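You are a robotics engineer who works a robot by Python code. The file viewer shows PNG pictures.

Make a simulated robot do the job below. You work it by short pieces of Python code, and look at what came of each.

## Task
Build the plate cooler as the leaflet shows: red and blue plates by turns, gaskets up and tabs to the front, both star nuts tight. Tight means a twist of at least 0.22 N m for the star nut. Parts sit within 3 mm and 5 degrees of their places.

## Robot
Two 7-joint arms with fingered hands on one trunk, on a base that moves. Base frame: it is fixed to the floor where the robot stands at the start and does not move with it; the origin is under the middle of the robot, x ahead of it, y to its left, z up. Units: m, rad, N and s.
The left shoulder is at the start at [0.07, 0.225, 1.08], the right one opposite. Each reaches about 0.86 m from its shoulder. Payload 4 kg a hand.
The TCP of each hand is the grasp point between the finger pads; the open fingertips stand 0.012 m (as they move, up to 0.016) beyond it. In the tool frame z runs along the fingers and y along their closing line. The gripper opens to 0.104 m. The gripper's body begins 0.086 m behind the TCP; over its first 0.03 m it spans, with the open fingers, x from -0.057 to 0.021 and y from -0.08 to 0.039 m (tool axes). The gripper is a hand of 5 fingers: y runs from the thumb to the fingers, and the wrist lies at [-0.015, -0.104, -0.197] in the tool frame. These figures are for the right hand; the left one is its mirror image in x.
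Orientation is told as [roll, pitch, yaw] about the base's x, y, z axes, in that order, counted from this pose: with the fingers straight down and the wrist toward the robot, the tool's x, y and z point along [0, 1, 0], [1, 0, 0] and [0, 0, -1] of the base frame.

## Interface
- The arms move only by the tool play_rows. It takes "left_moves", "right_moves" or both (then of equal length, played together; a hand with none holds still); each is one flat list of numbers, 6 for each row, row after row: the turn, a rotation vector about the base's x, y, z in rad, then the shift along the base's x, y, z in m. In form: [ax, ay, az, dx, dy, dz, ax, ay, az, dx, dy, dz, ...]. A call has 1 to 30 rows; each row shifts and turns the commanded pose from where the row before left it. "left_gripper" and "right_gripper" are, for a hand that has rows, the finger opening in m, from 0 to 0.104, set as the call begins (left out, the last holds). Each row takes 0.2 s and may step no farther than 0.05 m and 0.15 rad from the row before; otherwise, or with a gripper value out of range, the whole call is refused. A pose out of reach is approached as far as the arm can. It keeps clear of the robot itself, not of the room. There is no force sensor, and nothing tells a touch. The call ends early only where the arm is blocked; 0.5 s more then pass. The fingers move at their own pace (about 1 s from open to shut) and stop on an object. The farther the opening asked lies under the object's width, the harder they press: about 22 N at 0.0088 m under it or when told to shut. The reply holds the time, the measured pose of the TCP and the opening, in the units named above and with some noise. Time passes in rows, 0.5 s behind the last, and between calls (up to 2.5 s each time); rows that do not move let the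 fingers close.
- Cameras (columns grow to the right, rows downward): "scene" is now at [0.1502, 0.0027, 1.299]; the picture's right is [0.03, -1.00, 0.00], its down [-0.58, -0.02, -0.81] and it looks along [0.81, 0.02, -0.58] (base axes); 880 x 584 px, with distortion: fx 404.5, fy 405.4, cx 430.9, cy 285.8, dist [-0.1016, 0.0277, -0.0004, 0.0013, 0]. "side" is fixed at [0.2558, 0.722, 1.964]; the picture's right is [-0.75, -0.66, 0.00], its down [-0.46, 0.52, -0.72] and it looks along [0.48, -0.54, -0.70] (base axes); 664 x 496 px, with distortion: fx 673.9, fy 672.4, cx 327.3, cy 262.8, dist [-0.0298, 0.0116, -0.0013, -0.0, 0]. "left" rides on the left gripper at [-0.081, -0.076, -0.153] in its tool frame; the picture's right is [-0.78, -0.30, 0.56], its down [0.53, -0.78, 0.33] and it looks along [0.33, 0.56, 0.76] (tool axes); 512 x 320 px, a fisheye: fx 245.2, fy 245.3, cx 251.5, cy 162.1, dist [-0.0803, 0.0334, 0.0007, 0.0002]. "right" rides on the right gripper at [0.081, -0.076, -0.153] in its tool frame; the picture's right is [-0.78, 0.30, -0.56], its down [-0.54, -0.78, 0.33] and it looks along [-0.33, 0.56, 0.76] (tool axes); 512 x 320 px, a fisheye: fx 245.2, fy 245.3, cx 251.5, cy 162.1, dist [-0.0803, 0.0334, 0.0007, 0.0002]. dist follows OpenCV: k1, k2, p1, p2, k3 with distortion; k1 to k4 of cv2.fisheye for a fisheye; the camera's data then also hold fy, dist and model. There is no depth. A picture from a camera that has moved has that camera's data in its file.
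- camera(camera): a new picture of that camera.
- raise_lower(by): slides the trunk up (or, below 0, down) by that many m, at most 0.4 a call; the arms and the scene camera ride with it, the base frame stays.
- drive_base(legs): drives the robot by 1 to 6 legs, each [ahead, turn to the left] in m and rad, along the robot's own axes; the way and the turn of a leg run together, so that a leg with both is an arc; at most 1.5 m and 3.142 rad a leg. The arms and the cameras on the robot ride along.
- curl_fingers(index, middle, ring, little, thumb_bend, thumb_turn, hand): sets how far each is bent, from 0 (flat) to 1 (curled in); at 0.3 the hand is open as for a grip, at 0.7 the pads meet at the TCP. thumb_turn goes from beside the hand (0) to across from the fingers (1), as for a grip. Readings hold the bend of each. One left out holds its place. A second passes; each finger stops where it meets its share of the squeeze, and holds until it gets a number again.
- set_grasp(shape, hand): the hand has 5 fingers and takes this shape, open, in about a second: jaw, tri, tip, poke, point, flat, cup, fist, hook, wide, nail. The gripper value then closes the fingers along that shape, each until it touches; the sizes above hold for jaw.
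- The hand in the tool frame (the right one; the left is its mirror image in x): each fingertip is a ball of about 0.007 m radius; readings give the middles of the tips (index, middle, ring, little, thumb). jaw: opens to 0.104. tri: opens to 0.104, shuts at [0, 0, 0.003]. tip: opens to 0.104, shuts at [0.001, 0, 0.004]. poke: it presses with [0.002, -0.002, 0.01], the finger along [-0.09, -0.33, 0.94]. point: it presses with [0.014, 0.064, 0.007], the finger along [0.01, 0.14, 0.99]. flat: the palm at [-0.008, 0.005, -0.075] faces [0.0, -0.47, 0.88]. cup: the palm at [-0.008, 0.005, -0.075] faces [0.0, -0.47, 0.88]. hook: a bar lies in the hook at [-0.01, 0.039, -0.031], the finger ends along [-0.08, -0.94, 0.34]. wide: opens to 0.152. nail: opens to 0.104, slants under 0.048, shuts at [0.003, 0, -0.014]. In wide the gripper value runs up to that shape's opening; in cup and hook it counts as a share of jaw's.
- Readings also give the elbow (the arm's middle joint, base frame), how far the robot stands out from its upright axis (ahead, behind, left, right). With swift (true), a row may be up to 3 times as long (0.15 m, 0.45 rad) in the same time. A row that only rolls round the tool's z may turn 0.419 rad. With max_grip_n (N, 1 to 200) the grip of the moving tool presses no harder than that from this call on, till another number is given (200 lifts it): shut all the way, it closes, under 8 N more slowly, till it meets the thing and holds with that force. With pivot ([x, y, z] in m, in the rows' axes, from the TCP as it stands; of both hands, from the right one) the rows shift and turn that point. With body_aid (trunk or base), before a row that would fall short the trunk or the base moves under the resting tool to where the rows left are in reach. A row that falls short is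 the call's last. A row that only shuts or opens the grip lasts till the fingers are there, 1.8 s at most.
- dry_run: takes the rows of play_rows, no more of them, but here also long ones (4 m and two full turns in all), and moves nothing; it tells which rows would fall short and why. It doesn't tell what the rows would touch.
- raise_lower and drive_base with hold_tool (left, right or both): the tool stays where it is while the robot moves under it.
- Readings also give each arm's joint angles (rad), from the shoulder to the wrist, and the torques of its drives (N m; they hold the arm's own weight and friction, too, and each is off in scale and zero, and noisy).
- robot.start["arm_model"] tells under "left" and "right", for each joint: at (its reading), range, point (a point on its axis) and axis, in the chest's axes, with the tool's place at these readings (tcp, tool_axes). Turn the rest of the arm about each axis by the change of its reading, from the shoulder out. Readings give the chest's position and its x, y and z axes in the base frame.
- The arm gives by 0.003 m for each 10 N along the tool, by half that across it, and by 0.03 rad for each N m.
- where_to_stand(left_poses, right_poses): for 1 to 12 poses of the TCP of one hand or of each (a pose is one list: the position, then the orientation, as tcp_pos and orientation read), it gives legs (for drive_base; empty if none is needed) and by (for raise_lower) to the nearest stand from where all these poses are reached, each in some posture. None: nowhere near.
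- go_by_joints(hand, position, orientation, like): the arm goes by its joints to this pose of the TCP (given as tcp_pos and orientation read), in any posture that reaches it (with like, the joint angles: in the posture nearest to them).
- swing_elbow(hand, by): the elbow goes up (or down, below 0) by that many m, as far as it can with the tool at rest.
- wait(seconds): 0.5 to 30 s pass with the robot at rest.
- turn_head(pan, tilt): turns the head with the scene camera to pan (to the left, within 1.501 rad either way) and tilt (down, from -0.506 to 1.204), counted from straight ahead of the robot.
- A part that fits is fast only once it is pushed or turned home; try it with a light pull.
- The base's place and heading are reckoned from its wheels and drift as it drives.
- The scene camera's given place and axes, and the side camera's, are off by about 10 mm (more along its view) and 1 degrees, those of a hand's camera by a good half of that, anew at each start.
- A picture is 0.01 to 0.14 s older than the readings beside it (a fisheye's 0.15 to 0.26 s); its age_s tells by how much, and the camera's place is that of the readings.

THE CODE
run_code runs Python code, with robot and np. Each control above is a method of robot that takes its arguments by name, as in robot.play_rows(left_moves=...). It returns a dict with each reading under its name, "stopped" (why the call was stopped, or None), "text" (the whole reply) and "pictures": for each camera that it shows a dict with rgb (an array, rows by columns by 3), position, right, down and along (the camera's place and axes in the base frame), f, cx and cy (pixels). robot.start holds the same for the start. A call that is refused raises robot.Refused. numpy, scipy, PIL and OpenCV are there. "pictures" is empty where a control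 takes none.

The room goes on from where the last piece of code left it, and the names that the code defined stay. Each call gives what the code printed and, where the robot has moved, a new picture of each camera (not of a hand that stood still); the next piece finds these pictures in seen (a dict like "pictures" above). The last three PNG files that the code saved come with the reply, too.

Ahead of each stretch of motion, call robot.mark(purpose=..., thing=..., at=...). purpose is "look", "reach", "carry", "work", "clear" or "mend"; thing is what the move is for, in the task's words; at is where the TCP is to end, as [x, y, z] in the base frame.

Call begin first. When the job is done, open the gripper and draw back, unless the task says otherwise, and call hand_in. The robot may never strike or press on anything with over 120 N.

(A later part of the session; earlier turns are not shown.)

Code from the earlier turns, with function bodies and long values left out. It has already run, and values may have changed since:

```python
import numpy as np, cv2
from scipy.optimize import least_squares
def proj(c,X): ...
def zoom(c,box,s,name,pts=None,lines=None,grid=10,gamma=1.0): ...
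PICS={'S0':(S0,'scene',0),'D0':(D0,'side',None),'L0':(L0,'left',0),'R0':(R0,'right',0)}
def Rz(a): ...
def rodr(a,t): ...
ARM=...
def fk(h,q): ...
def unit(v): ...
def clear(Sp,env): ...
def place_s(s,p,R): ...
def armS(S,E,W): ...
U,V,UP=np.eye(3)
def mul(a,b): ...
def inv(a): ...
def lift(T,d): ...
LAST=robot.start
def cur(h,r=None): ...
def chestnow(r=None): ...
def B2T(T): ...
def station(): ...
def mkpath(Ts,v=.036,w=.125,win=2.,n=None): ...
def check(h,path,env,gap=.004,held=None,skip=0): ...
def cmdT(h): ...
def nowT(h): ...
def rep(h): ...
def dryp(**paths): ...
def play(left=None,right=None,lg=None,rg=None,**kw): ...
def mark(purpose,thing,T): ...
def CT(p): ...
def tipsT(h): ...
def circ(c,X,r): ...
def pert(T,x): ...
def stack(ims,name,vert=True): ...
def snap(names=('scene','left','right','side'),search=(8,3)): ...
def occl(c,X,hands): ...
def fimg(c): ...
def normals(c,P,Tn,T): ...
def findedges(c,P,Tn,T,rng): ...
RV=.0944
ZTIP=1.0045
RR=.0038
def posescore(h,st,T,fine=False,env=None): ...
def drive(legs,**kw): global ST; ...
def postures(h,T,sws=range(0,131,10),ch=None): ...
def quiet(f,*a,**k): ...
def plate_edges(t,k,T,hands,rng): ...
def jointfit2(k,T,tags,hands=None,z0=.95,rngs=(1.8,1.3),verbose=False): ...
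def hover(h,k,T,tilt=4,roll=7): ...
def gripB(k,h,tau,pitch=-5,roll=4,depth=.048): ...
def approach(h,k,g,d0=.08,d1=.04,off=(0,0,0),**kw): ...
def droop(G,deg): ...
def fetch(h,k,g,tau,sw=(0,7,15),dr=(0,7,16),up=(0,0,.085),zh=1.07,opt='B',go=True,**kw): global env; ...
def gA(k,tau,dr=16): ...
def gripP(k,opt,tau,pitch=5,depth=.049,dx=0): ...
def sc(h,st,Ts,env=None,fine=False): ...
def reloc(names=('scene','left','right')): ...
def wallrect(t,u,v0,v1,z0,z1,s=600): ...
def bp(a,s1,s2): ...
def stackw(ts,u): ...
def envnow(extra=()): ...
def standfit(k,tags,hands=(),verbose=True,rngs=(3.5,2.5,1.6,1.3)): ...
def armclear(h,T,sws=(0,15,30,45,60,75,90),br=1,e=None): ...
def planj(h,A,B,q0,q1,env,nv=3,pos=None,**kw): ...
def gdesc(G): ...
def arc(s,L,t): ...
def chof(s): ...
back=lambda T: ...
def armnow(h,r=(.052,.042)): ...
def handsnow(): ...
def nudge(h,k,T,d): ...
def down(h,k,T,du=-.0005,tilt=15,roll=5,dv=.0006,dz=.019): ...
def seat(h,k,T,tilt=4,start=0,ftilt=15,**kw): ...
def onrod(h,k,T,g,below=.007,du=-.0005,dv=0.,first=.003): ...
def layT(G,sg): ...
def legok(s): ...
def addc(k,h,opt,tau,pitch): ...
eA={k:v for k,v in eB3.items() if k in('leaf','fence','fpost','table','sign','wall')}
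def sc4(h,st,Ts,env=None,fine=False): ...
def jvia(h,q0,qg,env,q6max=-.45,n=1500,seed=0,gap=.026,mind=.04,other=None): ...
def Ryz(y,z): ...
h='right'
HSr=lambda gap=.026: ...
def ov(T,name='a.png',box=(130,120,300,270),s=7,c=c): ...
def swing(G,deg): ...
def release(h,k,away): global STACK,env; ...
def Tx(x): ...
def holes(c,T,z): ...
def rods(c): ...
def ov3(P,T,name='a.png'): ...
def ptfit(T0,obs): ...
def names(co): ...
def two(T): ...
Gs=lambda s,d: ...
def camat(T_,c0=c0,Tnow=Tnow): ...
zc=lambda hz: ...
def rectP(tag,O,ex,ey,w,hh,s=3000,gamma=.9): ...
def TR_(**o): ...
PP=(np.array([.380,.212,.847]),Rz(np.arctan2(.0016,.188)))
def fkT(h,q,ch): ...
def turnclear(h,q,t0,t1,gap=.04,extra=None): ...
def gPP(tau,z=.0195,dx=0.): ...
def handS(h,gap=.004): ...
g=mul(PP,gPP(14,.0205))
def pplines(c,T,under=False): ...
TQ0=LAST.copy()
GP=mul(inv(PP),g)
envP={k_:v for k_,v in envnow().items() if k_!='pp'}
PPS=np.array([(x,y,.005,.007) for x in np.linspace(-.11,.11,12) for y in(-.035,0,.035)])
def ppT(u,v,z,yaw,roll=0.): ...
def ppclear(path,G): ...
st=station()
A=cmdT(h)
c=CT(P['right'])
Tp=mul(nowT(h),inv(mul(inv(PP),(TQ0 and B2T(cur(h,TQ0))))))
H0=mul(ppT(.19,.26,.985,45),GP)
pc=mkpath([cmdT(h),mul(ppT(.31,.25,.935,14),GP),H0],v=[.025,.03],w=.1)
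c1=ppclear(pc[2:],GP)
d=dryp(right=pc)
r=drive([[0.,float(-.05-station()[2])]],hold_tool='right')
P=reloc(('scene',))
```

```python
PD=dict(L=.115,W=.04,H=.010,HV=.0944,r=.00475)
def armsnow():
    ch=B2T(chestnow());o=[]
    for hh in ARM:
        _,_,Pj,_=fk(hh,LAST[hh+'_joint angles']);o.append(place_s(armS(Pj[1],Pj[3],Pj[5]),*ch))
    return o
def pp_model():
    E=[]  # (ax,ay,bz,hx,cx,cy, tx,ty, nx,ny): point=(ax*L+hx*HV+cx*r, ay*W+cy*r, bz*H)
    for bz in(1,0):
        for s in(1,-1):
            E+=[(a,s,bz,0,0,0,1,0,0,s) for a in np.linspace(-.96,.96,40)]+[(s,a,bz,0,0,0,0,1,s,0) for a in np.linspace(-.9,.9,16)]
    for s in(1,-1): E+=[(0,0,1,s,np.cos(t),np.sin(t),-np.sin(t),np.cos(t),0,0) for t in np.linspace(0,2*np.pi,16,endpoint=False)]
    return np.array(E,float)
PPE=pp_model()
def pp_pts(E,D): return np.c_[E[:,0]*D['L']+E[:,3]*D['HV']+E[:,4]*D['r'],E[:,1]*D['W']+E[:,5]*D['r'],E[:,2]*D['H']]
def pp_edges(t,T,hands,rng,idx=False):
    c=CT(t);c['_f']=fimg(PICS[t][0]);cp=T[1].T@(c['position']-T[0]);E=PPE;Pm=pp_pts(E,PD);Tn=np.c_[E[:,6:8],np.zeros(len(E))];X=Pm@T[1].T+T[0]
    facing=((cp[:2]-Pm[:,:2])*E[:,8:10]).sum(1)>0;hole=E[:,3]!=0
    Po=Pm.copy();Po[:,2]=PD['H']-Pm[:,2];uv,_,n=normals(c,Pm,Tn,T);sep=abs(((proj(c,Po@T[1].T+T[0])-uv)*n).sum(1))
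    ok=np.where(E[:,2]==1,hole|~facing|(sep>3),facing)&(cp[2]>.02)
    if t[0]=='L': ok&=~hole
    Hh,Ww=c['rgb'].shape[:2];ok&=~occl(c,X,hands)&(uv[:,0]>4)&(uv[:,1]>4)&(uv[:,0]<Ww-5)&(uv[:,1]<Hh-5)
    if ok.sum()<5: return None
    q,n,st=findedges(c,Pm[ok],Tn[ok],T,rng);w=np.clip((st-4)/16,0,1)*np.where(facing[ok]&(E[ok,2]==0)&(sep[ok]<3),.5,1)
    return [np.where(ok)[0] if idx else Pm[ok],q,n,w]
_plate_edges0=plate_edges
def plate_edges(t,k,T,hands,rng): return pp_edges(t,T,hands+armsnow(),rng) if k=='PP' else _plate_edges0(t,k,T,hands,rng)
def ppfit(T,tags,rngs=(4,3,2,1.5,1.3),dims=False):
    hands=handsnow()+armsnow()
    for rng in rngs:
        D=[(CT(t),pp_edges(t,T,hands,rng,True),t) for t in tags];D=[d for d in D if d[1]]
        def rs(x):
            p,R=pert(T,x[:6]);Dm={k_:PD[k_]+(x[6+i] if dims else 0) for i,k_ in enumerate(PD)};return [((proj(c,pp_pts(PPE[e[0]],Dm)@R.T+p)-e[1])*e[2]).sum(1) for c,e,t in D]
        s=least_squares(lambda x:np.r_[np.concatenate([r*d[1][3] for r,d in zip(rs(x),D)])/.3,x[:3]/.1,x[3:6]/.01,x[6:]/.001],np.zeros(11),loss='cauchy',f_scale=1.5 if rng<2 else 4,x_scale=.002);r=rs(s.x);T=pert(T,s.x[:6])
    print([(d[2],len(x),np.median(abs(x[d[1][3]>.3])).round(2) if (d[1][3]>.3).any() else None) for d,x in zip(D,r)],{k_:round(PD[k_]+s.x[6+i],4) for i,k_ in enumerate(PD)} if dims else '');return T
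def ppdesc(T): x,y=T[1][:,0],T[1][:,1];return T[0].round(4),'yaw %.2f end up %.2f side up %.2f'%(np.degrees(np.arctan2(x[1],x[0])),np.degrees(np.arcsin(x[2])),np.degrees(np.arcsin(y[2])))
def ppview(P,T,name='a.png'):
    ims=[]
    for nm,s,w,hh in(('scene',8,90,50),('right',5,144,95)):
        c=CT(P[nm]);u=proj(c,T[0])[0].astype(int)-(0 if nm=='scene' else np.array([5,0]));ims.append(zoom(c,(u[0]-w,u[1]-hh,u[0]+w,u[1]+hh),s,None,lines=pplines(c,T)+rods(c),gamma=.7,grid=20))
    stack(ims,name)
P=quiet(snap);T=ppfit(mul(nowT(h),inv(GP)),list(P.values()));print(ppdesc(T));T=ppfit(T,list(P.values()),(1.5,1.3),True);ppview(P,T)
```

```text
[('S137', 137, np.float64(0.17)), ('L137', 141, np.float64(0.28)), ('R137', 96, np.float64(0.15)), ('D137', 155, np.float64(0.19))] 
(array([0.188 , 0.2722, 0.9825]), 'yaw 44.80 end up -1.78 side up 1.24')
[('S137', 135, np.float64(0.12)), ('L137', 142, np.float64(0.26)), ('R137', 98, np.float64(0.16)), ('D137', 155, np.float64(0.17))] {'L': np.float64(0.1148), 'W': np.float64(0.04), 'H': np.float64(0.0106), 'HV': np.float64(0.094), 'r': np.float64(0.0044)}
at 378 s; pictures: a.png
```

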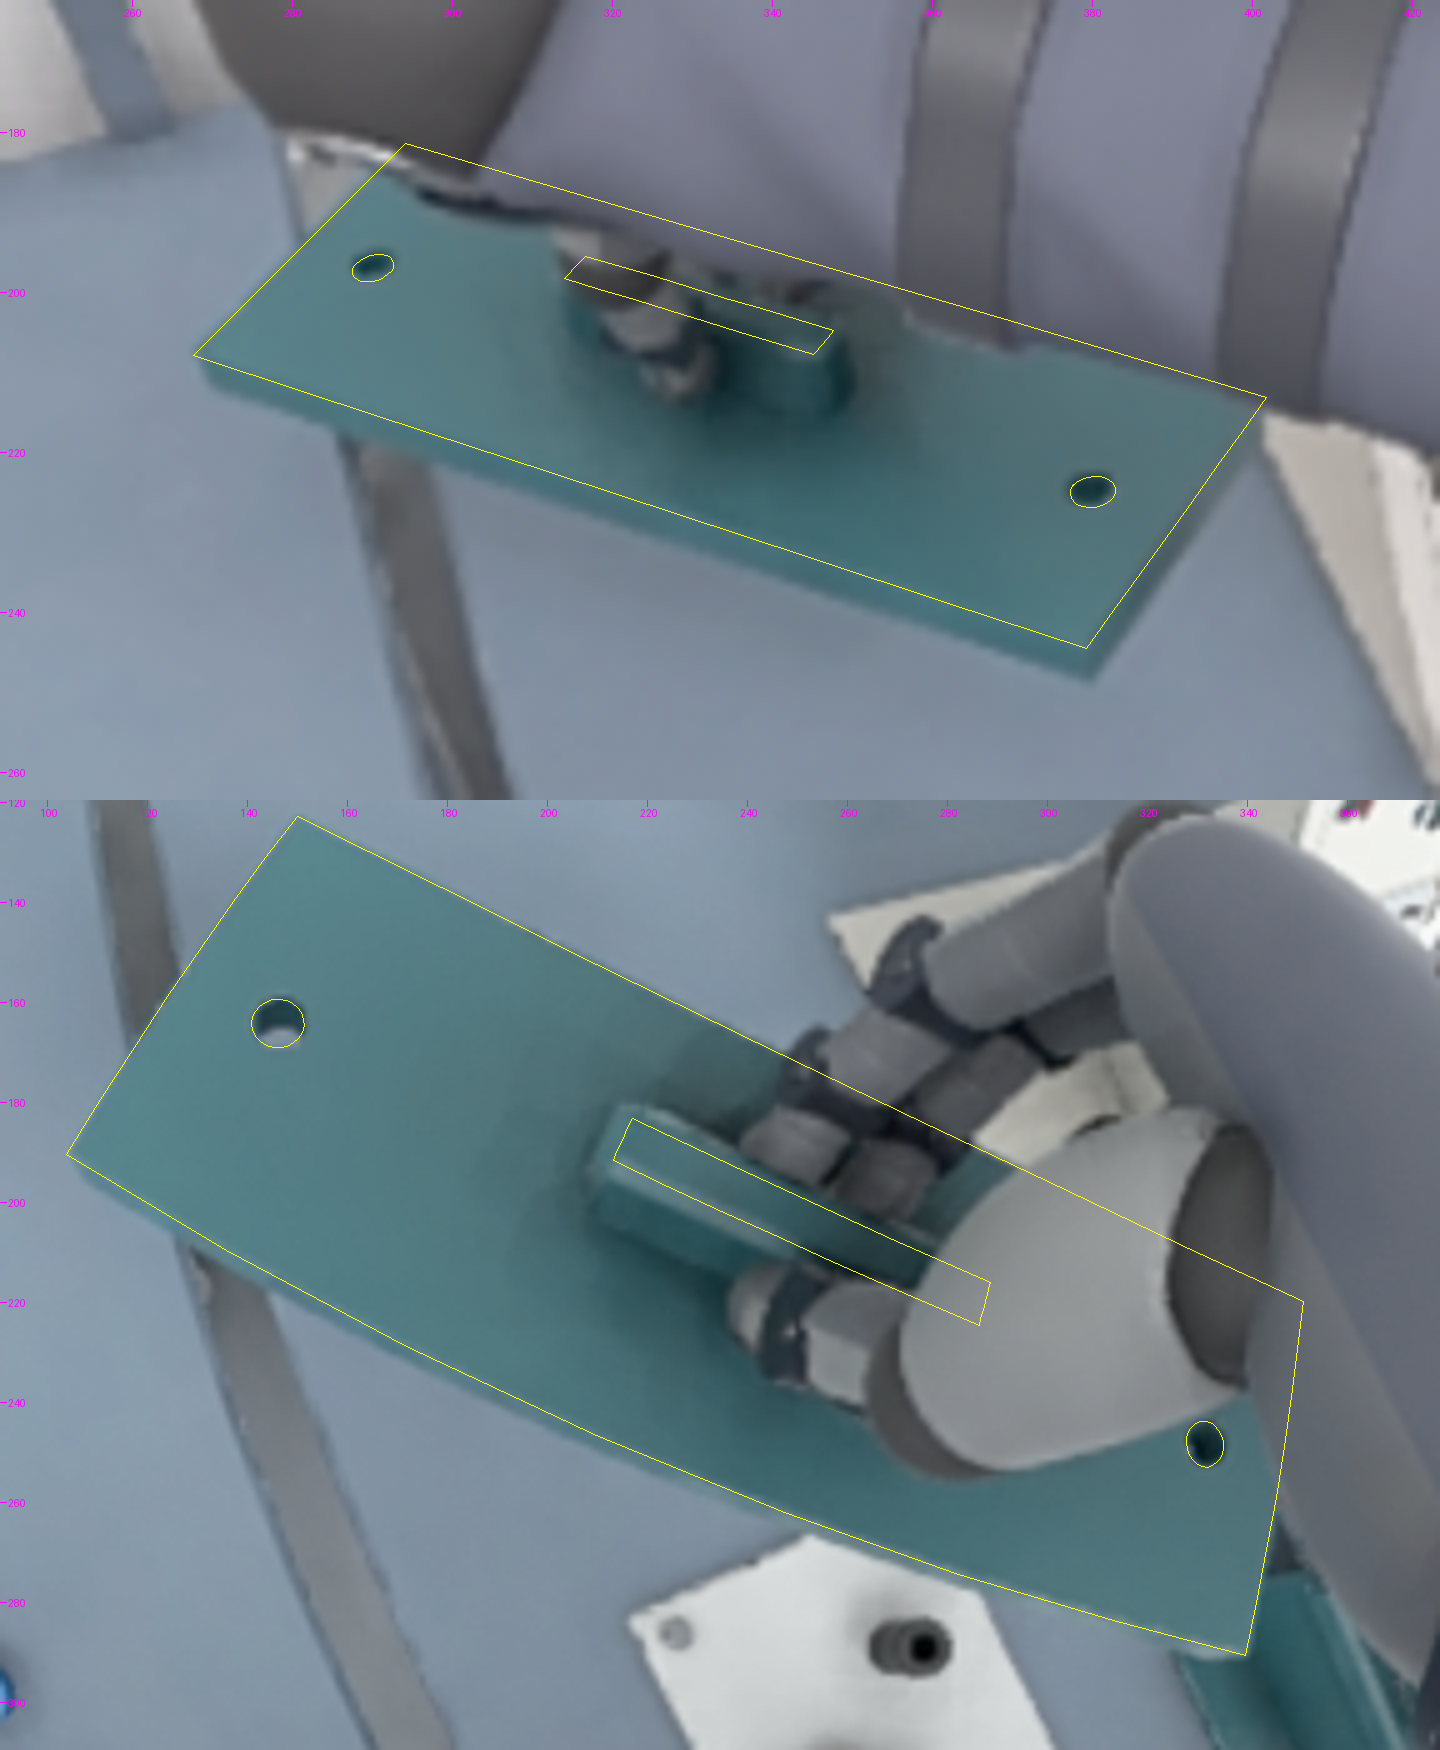

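```python
PD.update(L=.1149,H=.0103,HV=.094,r=.0045);GP=mul(inv(T),nowT(h))
def ppT(u,v,z,yaw,end=0.,side=0.): return np.array([u,v,z]),Rz(np.radians(yaw))@rodr(V,np.radians(-end))@rodr(U,np.radians(side))
Wp=[ppT(.10,.2,1.035,65),ppT(.02,.06,1.045,85),ppT(-.0005,0,1.028,90,-1),ppT(-.0005,0,ZTIP+.013,90,-1.2)]
pc=mkpath([cmdT(h)]+[mul(w,GP) for w in Wp],v=[.032,.032,.022,.008],w=.1);c1=ppclear(pc[:-3],GP);d=dryp(right=pc+[mul(ppT(0,0,.96,90),GP)]);print(len(pc),check(h,pc,envP,.014)[0],c1,ppclear(pc,GP),d);assert c1[0]>.02 and d.startswith('every')
mark('carry','pressure plate',mul(ppT(0,0,.96,90),GP));play(right=pc)
def ppmeasure(Tg,names=('scene','left','right')):
    P=quiet(snap,names);T=quiet(ppfit,Tg,[P['scene'],P['right']]);T=jointfit2('PP',T,list(P.values()),verbose=True);print(ppdesc(T))
    for s,nm in((1,'left'),(-1,'right')):
        X=T[0]+T[1]@np.array([s*PD['HV'],0,0]);print('  ',nm,'hole-rod u %.2f v %.2f, above tip %.1f'%((X[0]+.0005)*1e3,(X[1]-s*.0942)*1e3,(X[2]-ZTIP)*1e3))
    ppview(P,T);return T,P
T,P=ppmeasure(mul(nowT(h),inv(GP)))
```

```text
17 (np.float64(0.0568), 'rodL', 10) (np.float64(0.023262354830346426), 'rodL', 13) (np.float64(0.00864087412151238), 'rodL', 16) every row is in reach
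right at [-0.0014 -0.0026  1.0446] err mm [-1.1 -1.9 -0.1] rot [ 0.002  0.002 -0.005] gap 0.0097 q [0.796, 1.407, -0.991, 2.101, 1.098, -0.805, 0.831] elb [-0.37 -0.23  1.27] t 382.1
joint [('S138', '76:0.04', '167:0.14', '3:0.30'), ('L138', '62:0.10', '117:0.17', '6:0.14'), ('R138', '58:0.04', '96:0.12', '0:0.00')]
(array([-0.0009, -0.0005,  1.0175]), 'yaw 91.22 end up -1.42 side up 0.09')
   left hole-rod u -2.43 v -0.74, above tip 10.7
   right hole-rod u 1.59 v -0.24, above tip 15.3
at 382 s; pictures: scene, right, side, a.png
```

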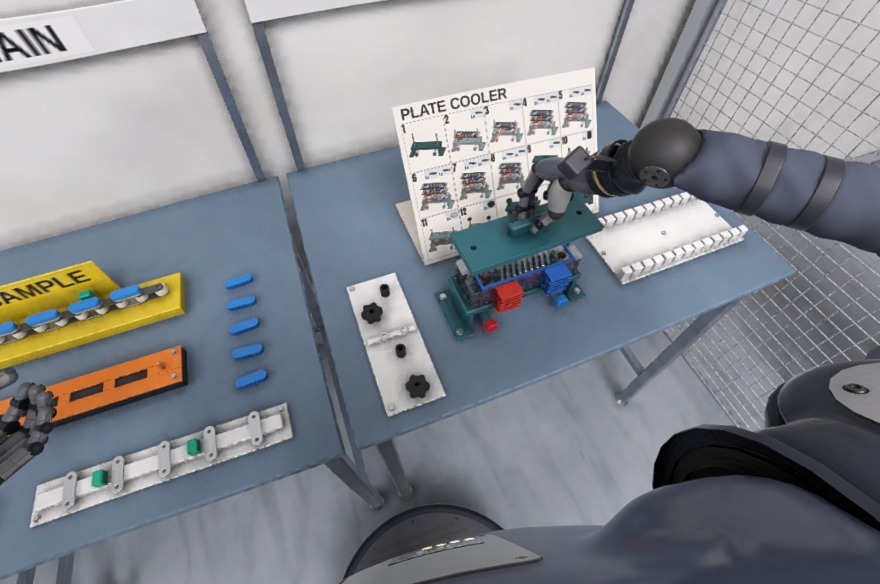

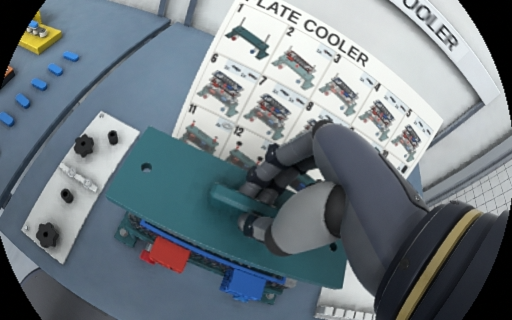

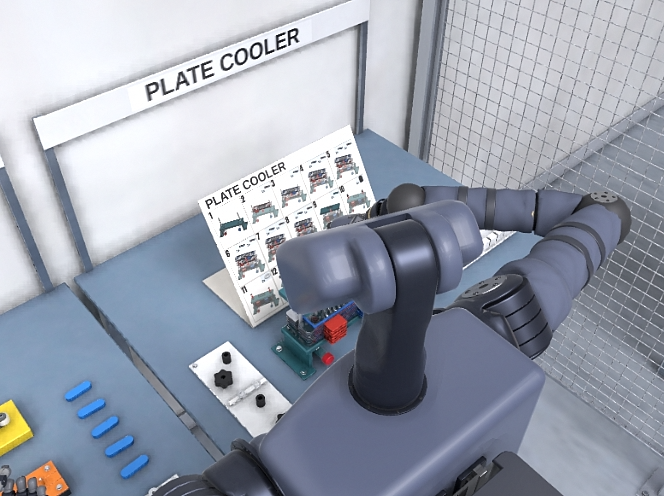

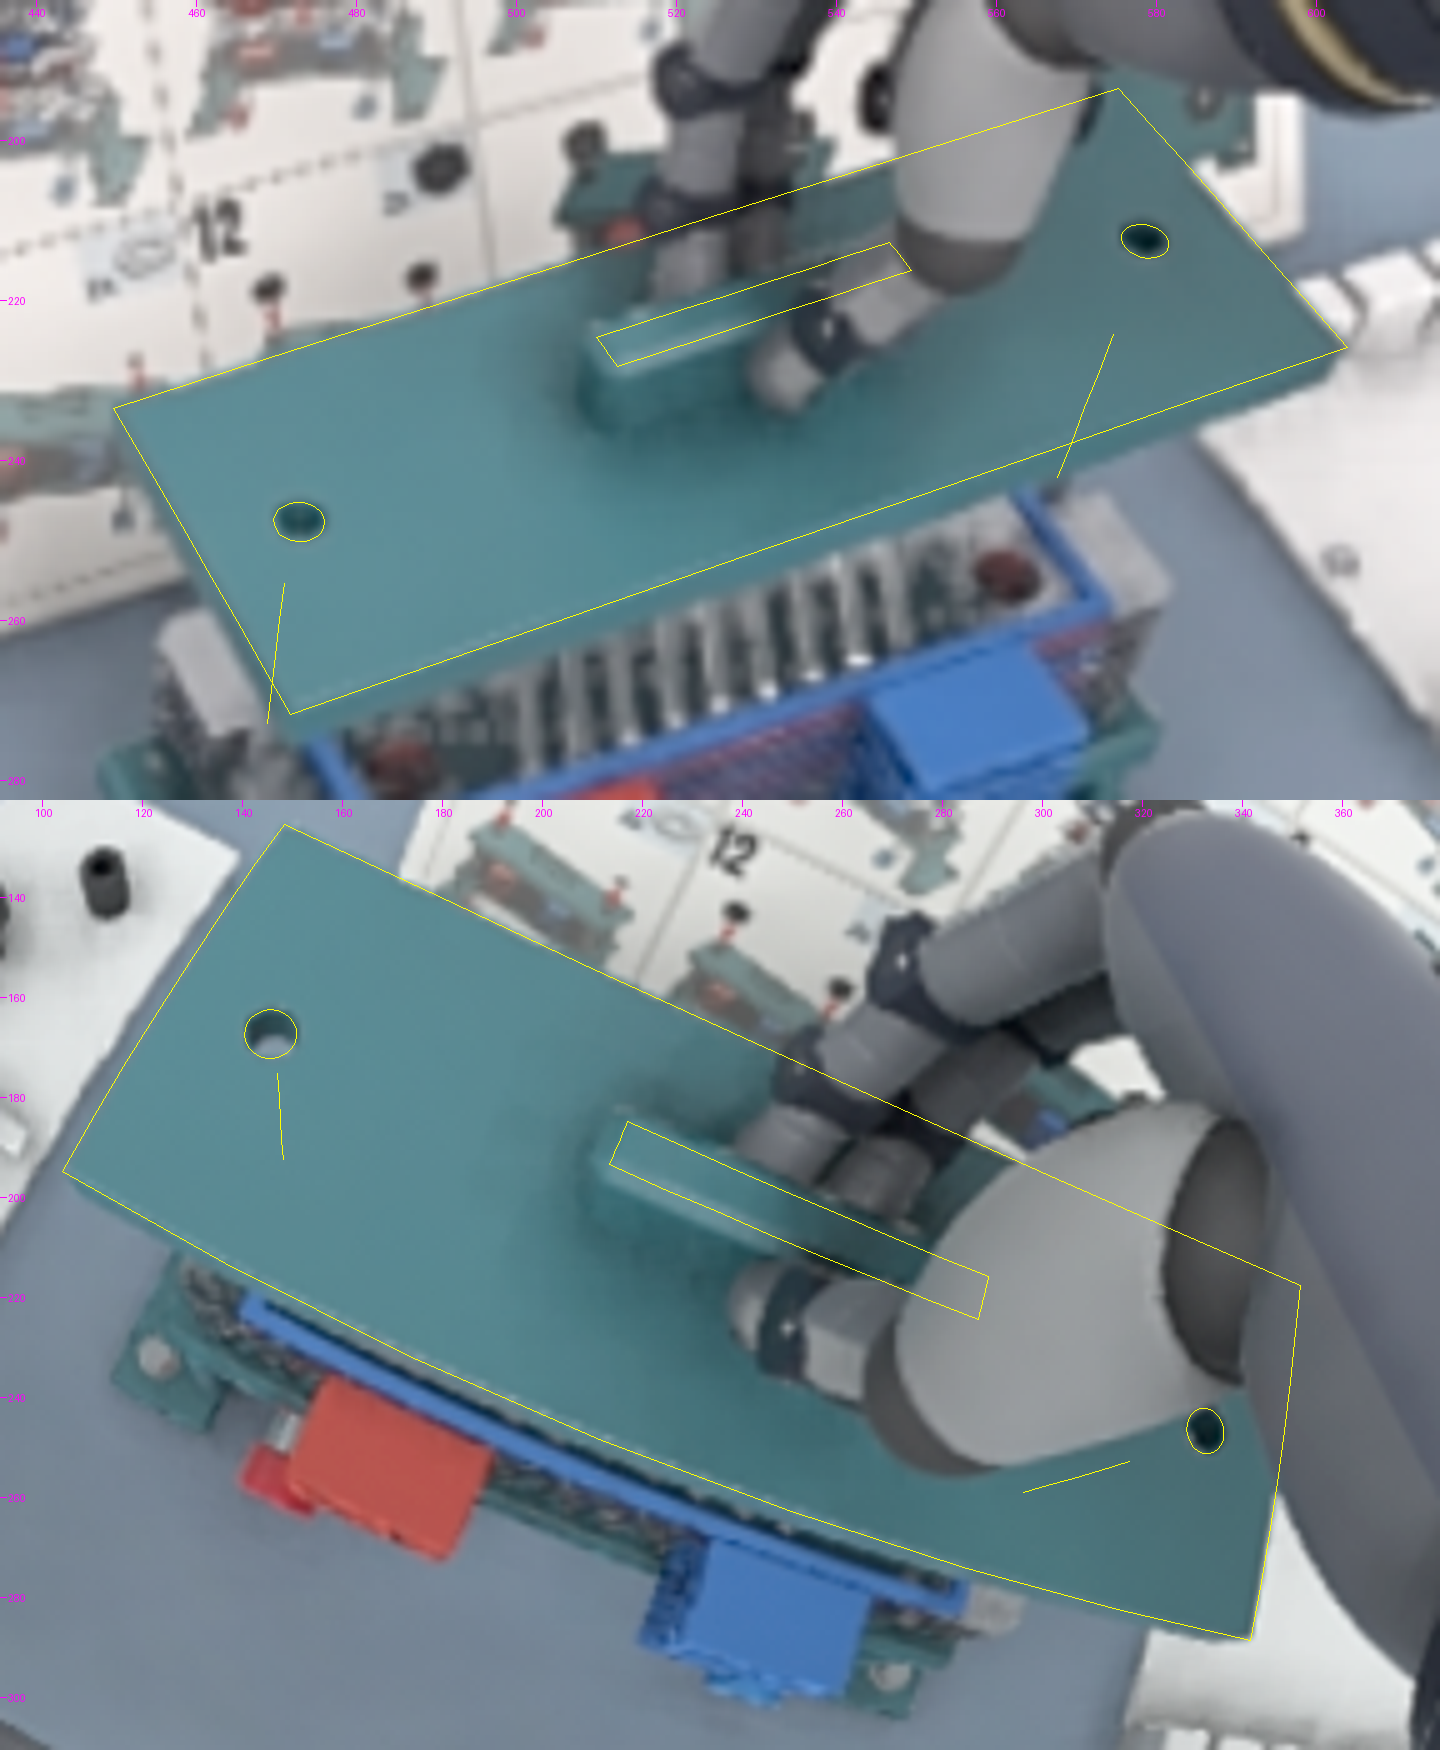

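```python
def rodobs(t,g,z0=.965,z1=1.002):
    c=CT(t);c['_f']=fimg(PICS[t][0]);d=unit(np.r_[np.array([0,g*RV])-c['position'][:2],0]);s=np.cross(UP,d);zs=np.arange(z0,z1,.002);X=np.c_[0*zs-.0005,0*zs+g*.0942,zs];uv=proj(c,X);Hh,Ww=c['rgb'].shape[:2]
    ok=(uv[:,0]>8)&(uv[:,1]>8)&(uv[:,0]<Ww-9)&(uv[:,1]<Hh-9);X=X[ok]
    if len(X)<3: return None
    I4=(np.zeros(3),np.eye(3));up=np.tile(UP,(len(X),1));qa,n,sa=findedges(c,X+RR*s,up,I4,2);qb,_,sb=findedges(c,X-RR*s,up,I4,2)
    sc_=((proj(c,X+.001*s)-proj(c,X))*n).sum(1);dw=((qa-qb-proj(c,X+RR*s)+proj(c,X-RR*s))*n).sum(1);ok=(np.minimum(sa,sb)>8)&(abs(dw)<1.2)
    if ok.sum()<4: return None
    off=(((qa+qb)/2-proj(c,X))*n).sum(1)/sc_;return s[:2],np.median(off[ok]),np.std(off[ok]),ok.sum(),abs(sc_).mean(),np.median(dw[ok]/sc_[ok])
print(RR)
for g_ in(1,-1):
    A_=[];b_=[]
    for t in 'S89 S100 R100 S101 R101 R102 R103 S102 S120 R120 S121 S122 S130 R130 S131 R131 S80 S81 S82 S83 S84 S85 S86 D87 S87 D86 R86 R85'.split():
        if t not in PICS: continue
        o=rodobs(t,g_)
        if o: print(g_,t,o[0].round(2),np.round(o[1:],2));w=min(o[4],1)/max(o[2],.25);A_.append(o[0]*w);b_.append(o[1]*w)
    x=np.linalg.lstsq(np.array(A_),np.array(b_),rcond=None)[0];print('rod',g_,x+[-.5,g_*94.2])
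```

```text
0.0038
1 S89 [0.61 0.79] [-0.49  0.35 16.    0.77  0.32]
1 S100 [0.48 0.88] [-0.95  0.42 17.    0.63 -0.  ]
1 R100 [-0.93  0.37] [ 0.37  0.32 17.    0.68  0.15]
1 S101 [0.48 0.88] [-0.95  0.43 17.    0.63 -0.  ]
1 R101 [-0.93  0.37] [ 0.37  0.35 18.    0.68  0.07]
1 R102 [ 1.   -0.06] [-0.35  0.05 14.    1.35  0.44]
1 S102 [0.48 0.88] [-0.95  0.39 19.    0.63  0.31]
1 S120 [0.48 0.88] [-1.27  0.46 13.    0.63  0.15]
1 R120 [0.36 0.93] [-1.01  0.38 17.    1.05 -0.19]
1 S121 [0.48 0.88] [-1.19  0.45 13.    0.63 -0.62]
1 S122 [0.48 0.88] [-0.87  0.36 10.    0.63  0.48]
1 S130 [0.48 0.88] [-1.11  0.47 19.    0.63  0.32]
1 R130 [-0.91  0.42] [ 0.08  0.25 12.    0.65  0.54]
1 S131 [0.48 0.88] [-1.03  0.48 19.    0.63  0.31]
1 R131 [-0.91  0.42] [ 0.08  0.24 12.    0.65  0.54]
1 S80 [-0.65  0.76] [-0.45  0.79 14.    0.67 -0.08]
1 S81 [-0.64  0.76] [-0.45  0.65 11.    0.67 -1.21]
1 S82 [-0.65  0.76] [-0.65  0.84 17.    0.67  0.  ]
1 S83 [-0.64  0.76] [-0.37  0.7  13.    0.67  0.15]
1 S84 [-0.64  0.76] [-0.3   0.18 14.    0.67  0.15]
1 S85 [-0.64  0.76] [-0.3   0.24 15.    0.67  0.15]
1 S87 [-0.64  0.76] [-0.34  0.18 14.    0.67  0.15]
1 D86 [0.62 0.79] [-0.39  0.5  19.    0.52 -0.  ]
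1 R85 [-0.04  1.  ] [-0.68  0.37 14.    0.92 -0.22]
rod 1 [-0.9554 93.4157]
-1 S89 [0.79 0.61] [ 0.25  0.81 18.    0.85  0.23]
-1 S100 [0.73 0.68] [ 0.42  0.16 12.    0.6  -0.17]
-1 R100 [-0.7   0.71] [-0.27  0.1  15.    1.07  0.74]
-1 S101 [0.73 0.68] [ 0.42  0.18 12.    0.6  -0.25]
-1 R101 [-0.7   0.71] [-0.31  0.1  15.    1.07  0.74]
-1 S120 [0.73 0.68] [ 0.41  0.24 11.    0.6   0.  ]
-1 R120 [0.78 0.62] [-0.28  0.43 13.    0.71 -0.42]
-1 S121 [0.73 0.68] [ 0.33  0.2  11.    0.6   0.  ]
-1 S122 [0.73 0.68] [ 0.67  0.19 11.    0.6  -0.51]
-1 S130 [0.73 0.68] [ 0.42  0.17 11.    0.6   0.  ]
-1 R130 [-0.66  0.75] [-0.15  0.23 19.    0.98  0.41]
-1 S131 [0.73 0.68] [ 0.42  0.18 11.    0.6   0.  ]
-1 R131 [-0.66  0.75] [-0.15  0.22 19.    0.98  0.42]
-1 S80 [-0.16  0.99] [0.62 0.34 5.   0.72 0.28]
-1 S81 [-0.16  0.99] [-0.14  0.47  6.    0.72 -0.56]
-1 S82 [-0.16  0.99] [ 0.84  0.59 10.    0.72 -0.42]
-1 S83 [-0.16  0.99] [ 0.24  0.23 14.    0.72  0.48]
-1 S84 [-0.16  0.99] [ 0.07  0.15 19.    0.72  0.28]
-1 S85 [-0.16  0.99] [ 0.14  0.28 19.    0.72  0.27]
-1 S87 [-0.16  0.99] [ 0.14  0.28 19.    0.72  0.27]
-1 D86 [0.73 0.69] [ 0.1   0.36 11.    0.48 -0.62]
-1 R85 [0.55 0.84] [ 0.33  0.33 17.    0.77 -0.26]
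rod -1 [ -0.0747 -94.0319]
at 382 s; pictures: none, as the robot has not moved
```

```python
RODS={1:np.array([-.00095,.0935]),-1:np.array([-.0001,-.0940])};PC=(-.0005,-.00025);PY=90.26
def ppmeasure(Tg,names=('scene','left','right')):
    P=quiet(snap,names);T=quiet(ppfit,Tg,[P['scene'],P['right']]);T=jointfit2('PP',T,list(P.values()),z0=1.0,verbose=True);print(ppdesc(T))
    for s,nm in((1,'left'),(-1,'right')):
        X=T[0]+T[1]@np.array([s*PD['HV'],0,0]);print('  ',nm,'hole-rod u %.2f v %.2f, above tip %.1f'%((X[0]-RODS[s][0])*1e3,(X[1]-RODS[s][1])*1e3,(X[2]-ZTIP)*1e3))
    ims=[]
    for nm,w,s_ in(('right',16,12),('scene',10,19)):
        c=CT(P[nm])
        for s in(1,-1):
            u=proj(c,T[0]+T[1]@np.array([s*PD['HV'],0,PD['H']]))[0].round().astype(int);t=np.linspace(0,6.3,24)
            ims.append(zoom(c,(u[0]-w,u[1]-w,u[0]+w,u[1]+w),s_,None,lines=pplines(c,T)[2:]+[proj(c,np.c_[RODS[s][0]+.003*np.cos(t),RODS[s][1]+.003*np.sin(t),0*t+ZTIP])],gamma=.6,grid=0))
    stack(ims,'b.png',False);ppview(P,T);return T,P
def ppgo(T,goals,v=.004,w=.02):
    a=cmdT(h);G_=mul(inv(T),a);p=mkpath([a]+[mul(x,G_) for x in goals],v=v,w=w,win=1.);d=dryp(right=p);assert d.startswith('every'),d
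    play(right=p);return goals[-1]
Tg=ppgo(T,[ppT(*PC,ZTIP+.0025+.0021,PY,-1.3)]);T,P=ppmeasure(Tg)
```

```text
right at [ 0.0007 -0.0013  1.0367] err mm [ 0.6 -0.7  0.4] rot [-0.003 -0.002  0.003] gap 0.0097 q [0.777, 1.4, -1.0, 2.096, 1.054, -0.785, 0.857] elb [-0.37 -0.23  1.26] t 383.4
joint [('S139', '80:0.04', '164:0.17', '0:0.00'), ('L139', '62:0.09', '117:0.13', '0:0.00'), ('R139', '60:0.04', '95:0.10', '0:0.00')]
(array([-0.0007, -0.0012,  1.0091]), 'yaw 90.52 end up -1.91 side up -0.49')
   left hole-rod u -0.61 v -0.77, above tip 1.4
   right hole-rod u 0.24 v -1.16, above tip 7.7
at 383 s; pictures: scene, right, side, b.png, a.png
```

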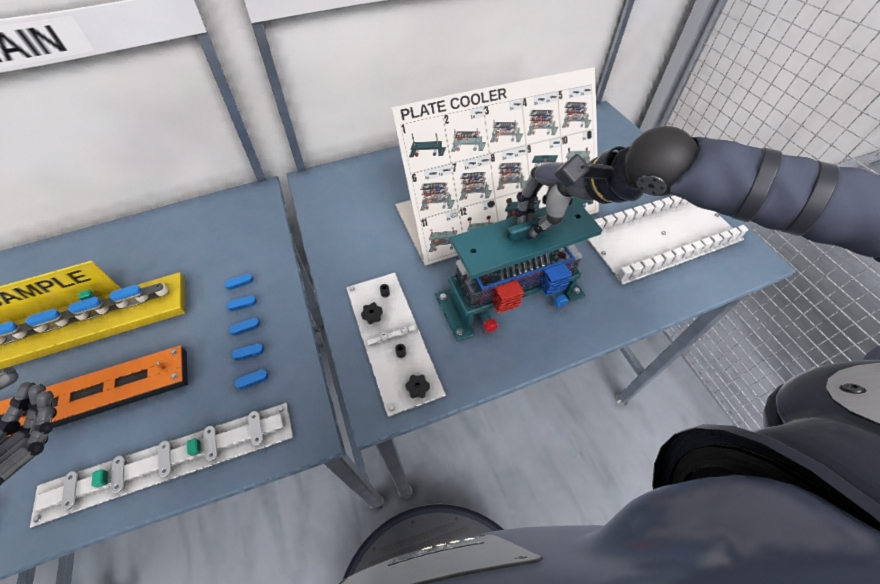

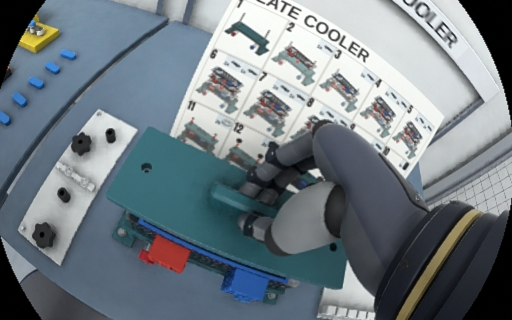

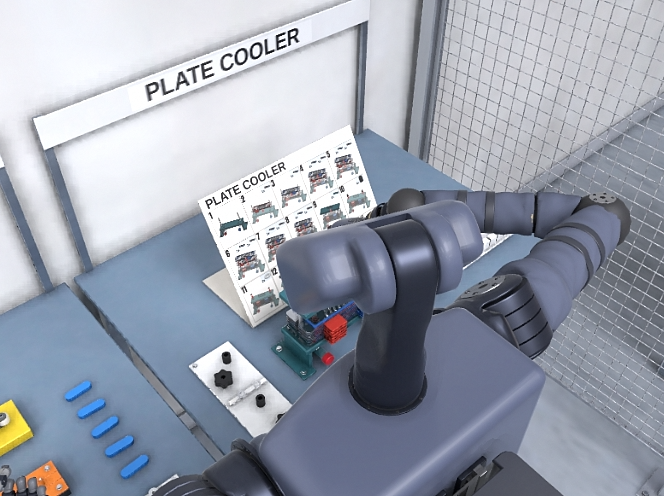

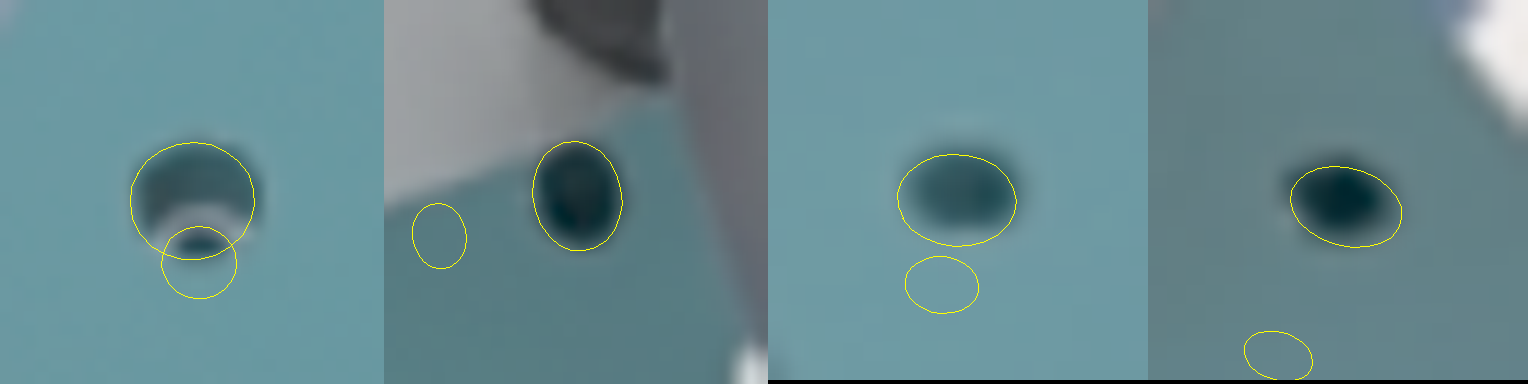

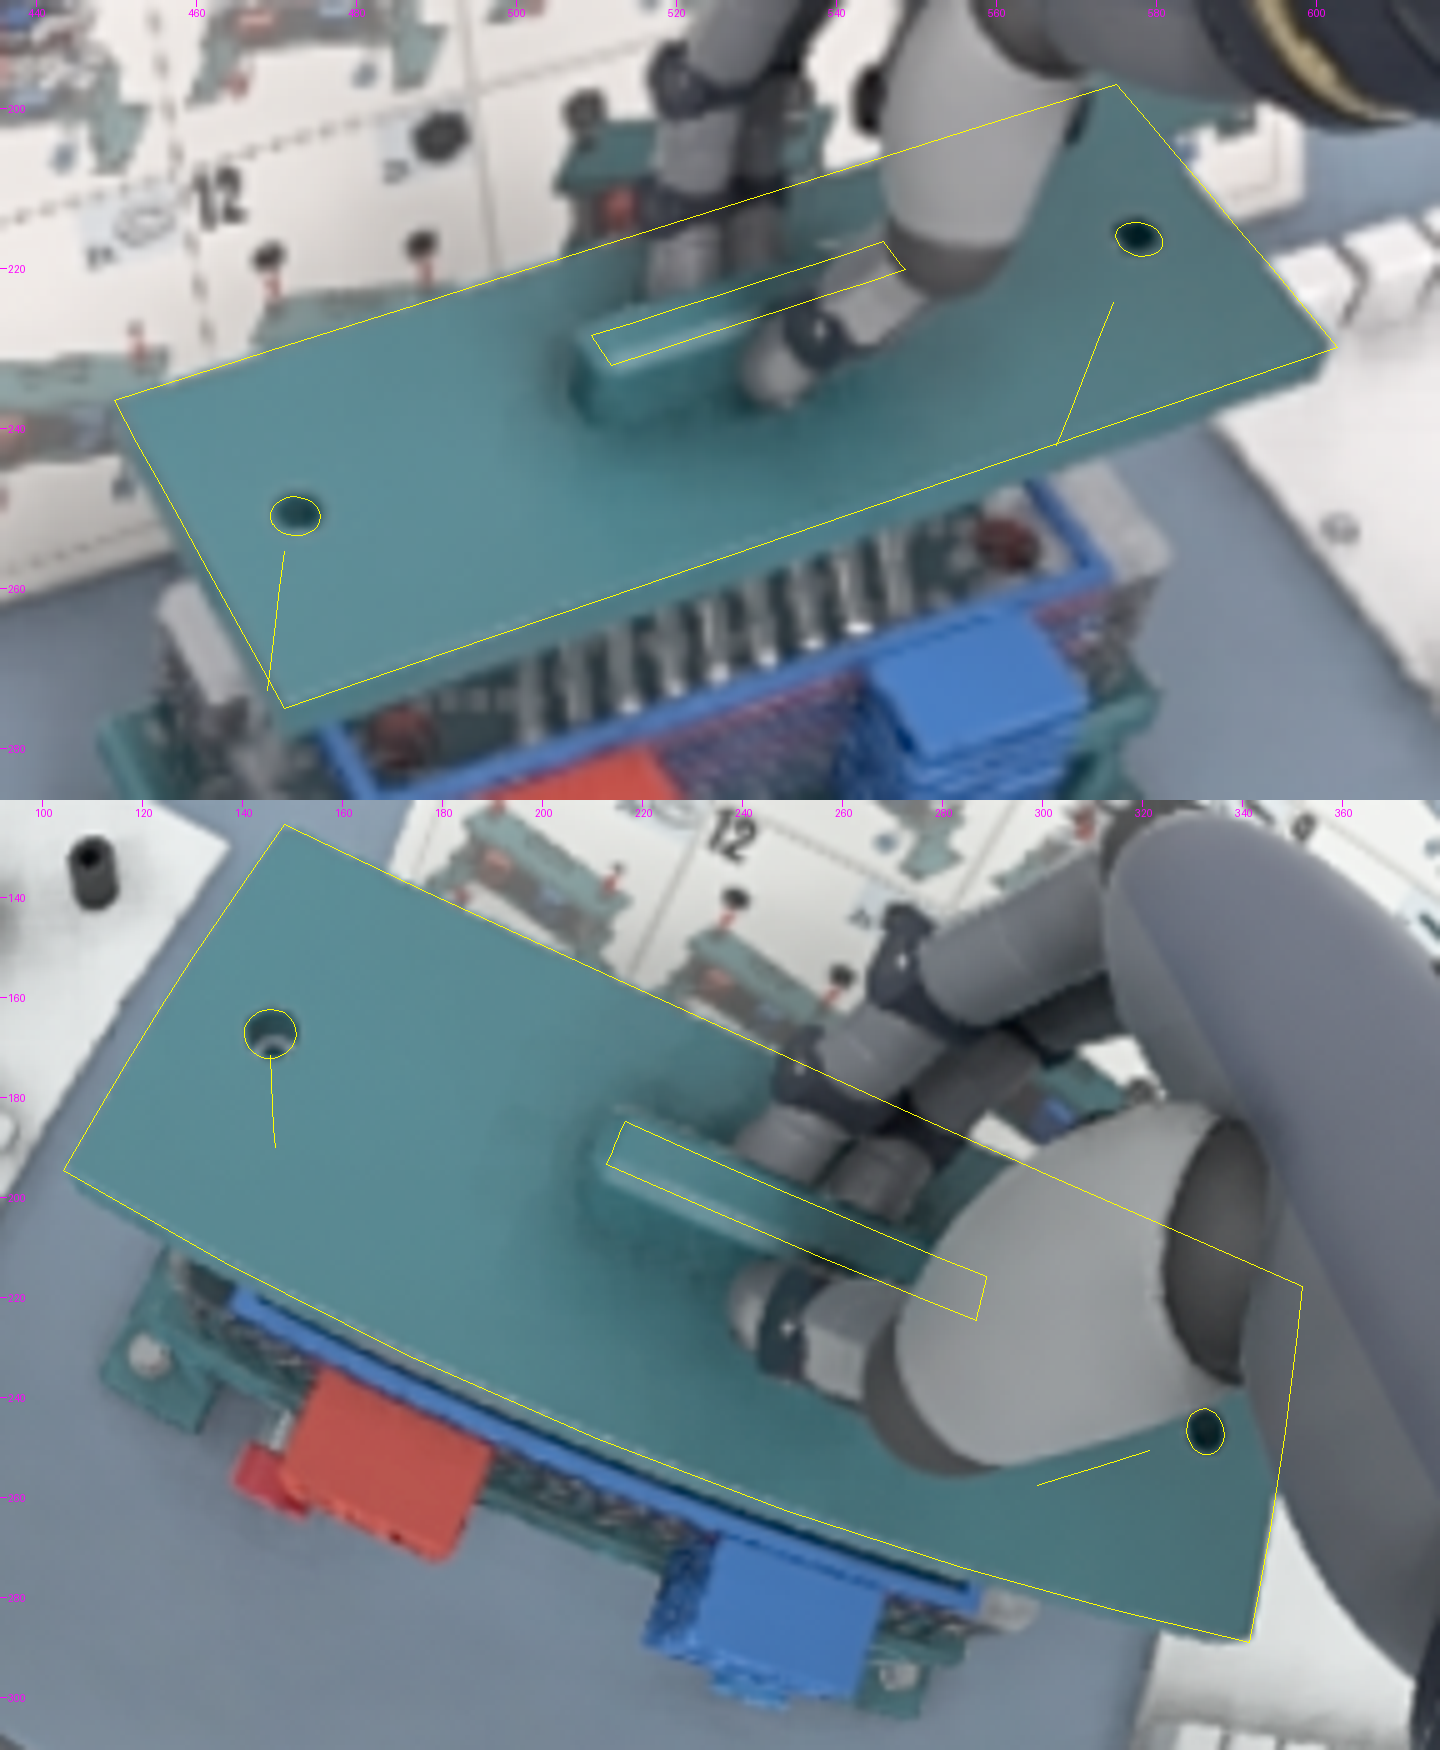

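```python
z0=T[0][2];Tg=ppgo(T,[ppT(*PC,z0,PY,-1.9),ppT(*PC,z0-.0048,PY,-1.9)],v=.002);T,P=ppmeasure(Tg)
```

```text
right at [-0.0006  0.0002  1.0317] err mm [-1.1 -0.2  0.2] rot [ 0.001 -0.001  0.001] gap 0.0097 q [0.771, 1.391, -1.004, 2.093, 1.044, -0.791, 0.873] elb [-0.36 -0.23  1.26] t 384.5
joint [('S140', '82:0.04', '164:0.17', '0:0.00'), ('L140', '62:0.09', '116:0.09', '0:0.00'), ('R140', '62:0.04', '94:0.09', '0:0.00')]
(array([-0.0003, -0.0003,  1.0042]), 'yaw 90.12 end up -1.62 side up 0.02')
   left hole-rod u 0.40 v 0.20, above tip -3.0
   right hole-rod u -0.05 v -0.22, above tip 2.4
at 384 s; pictures: scene, right, side, b.png, a.png
```

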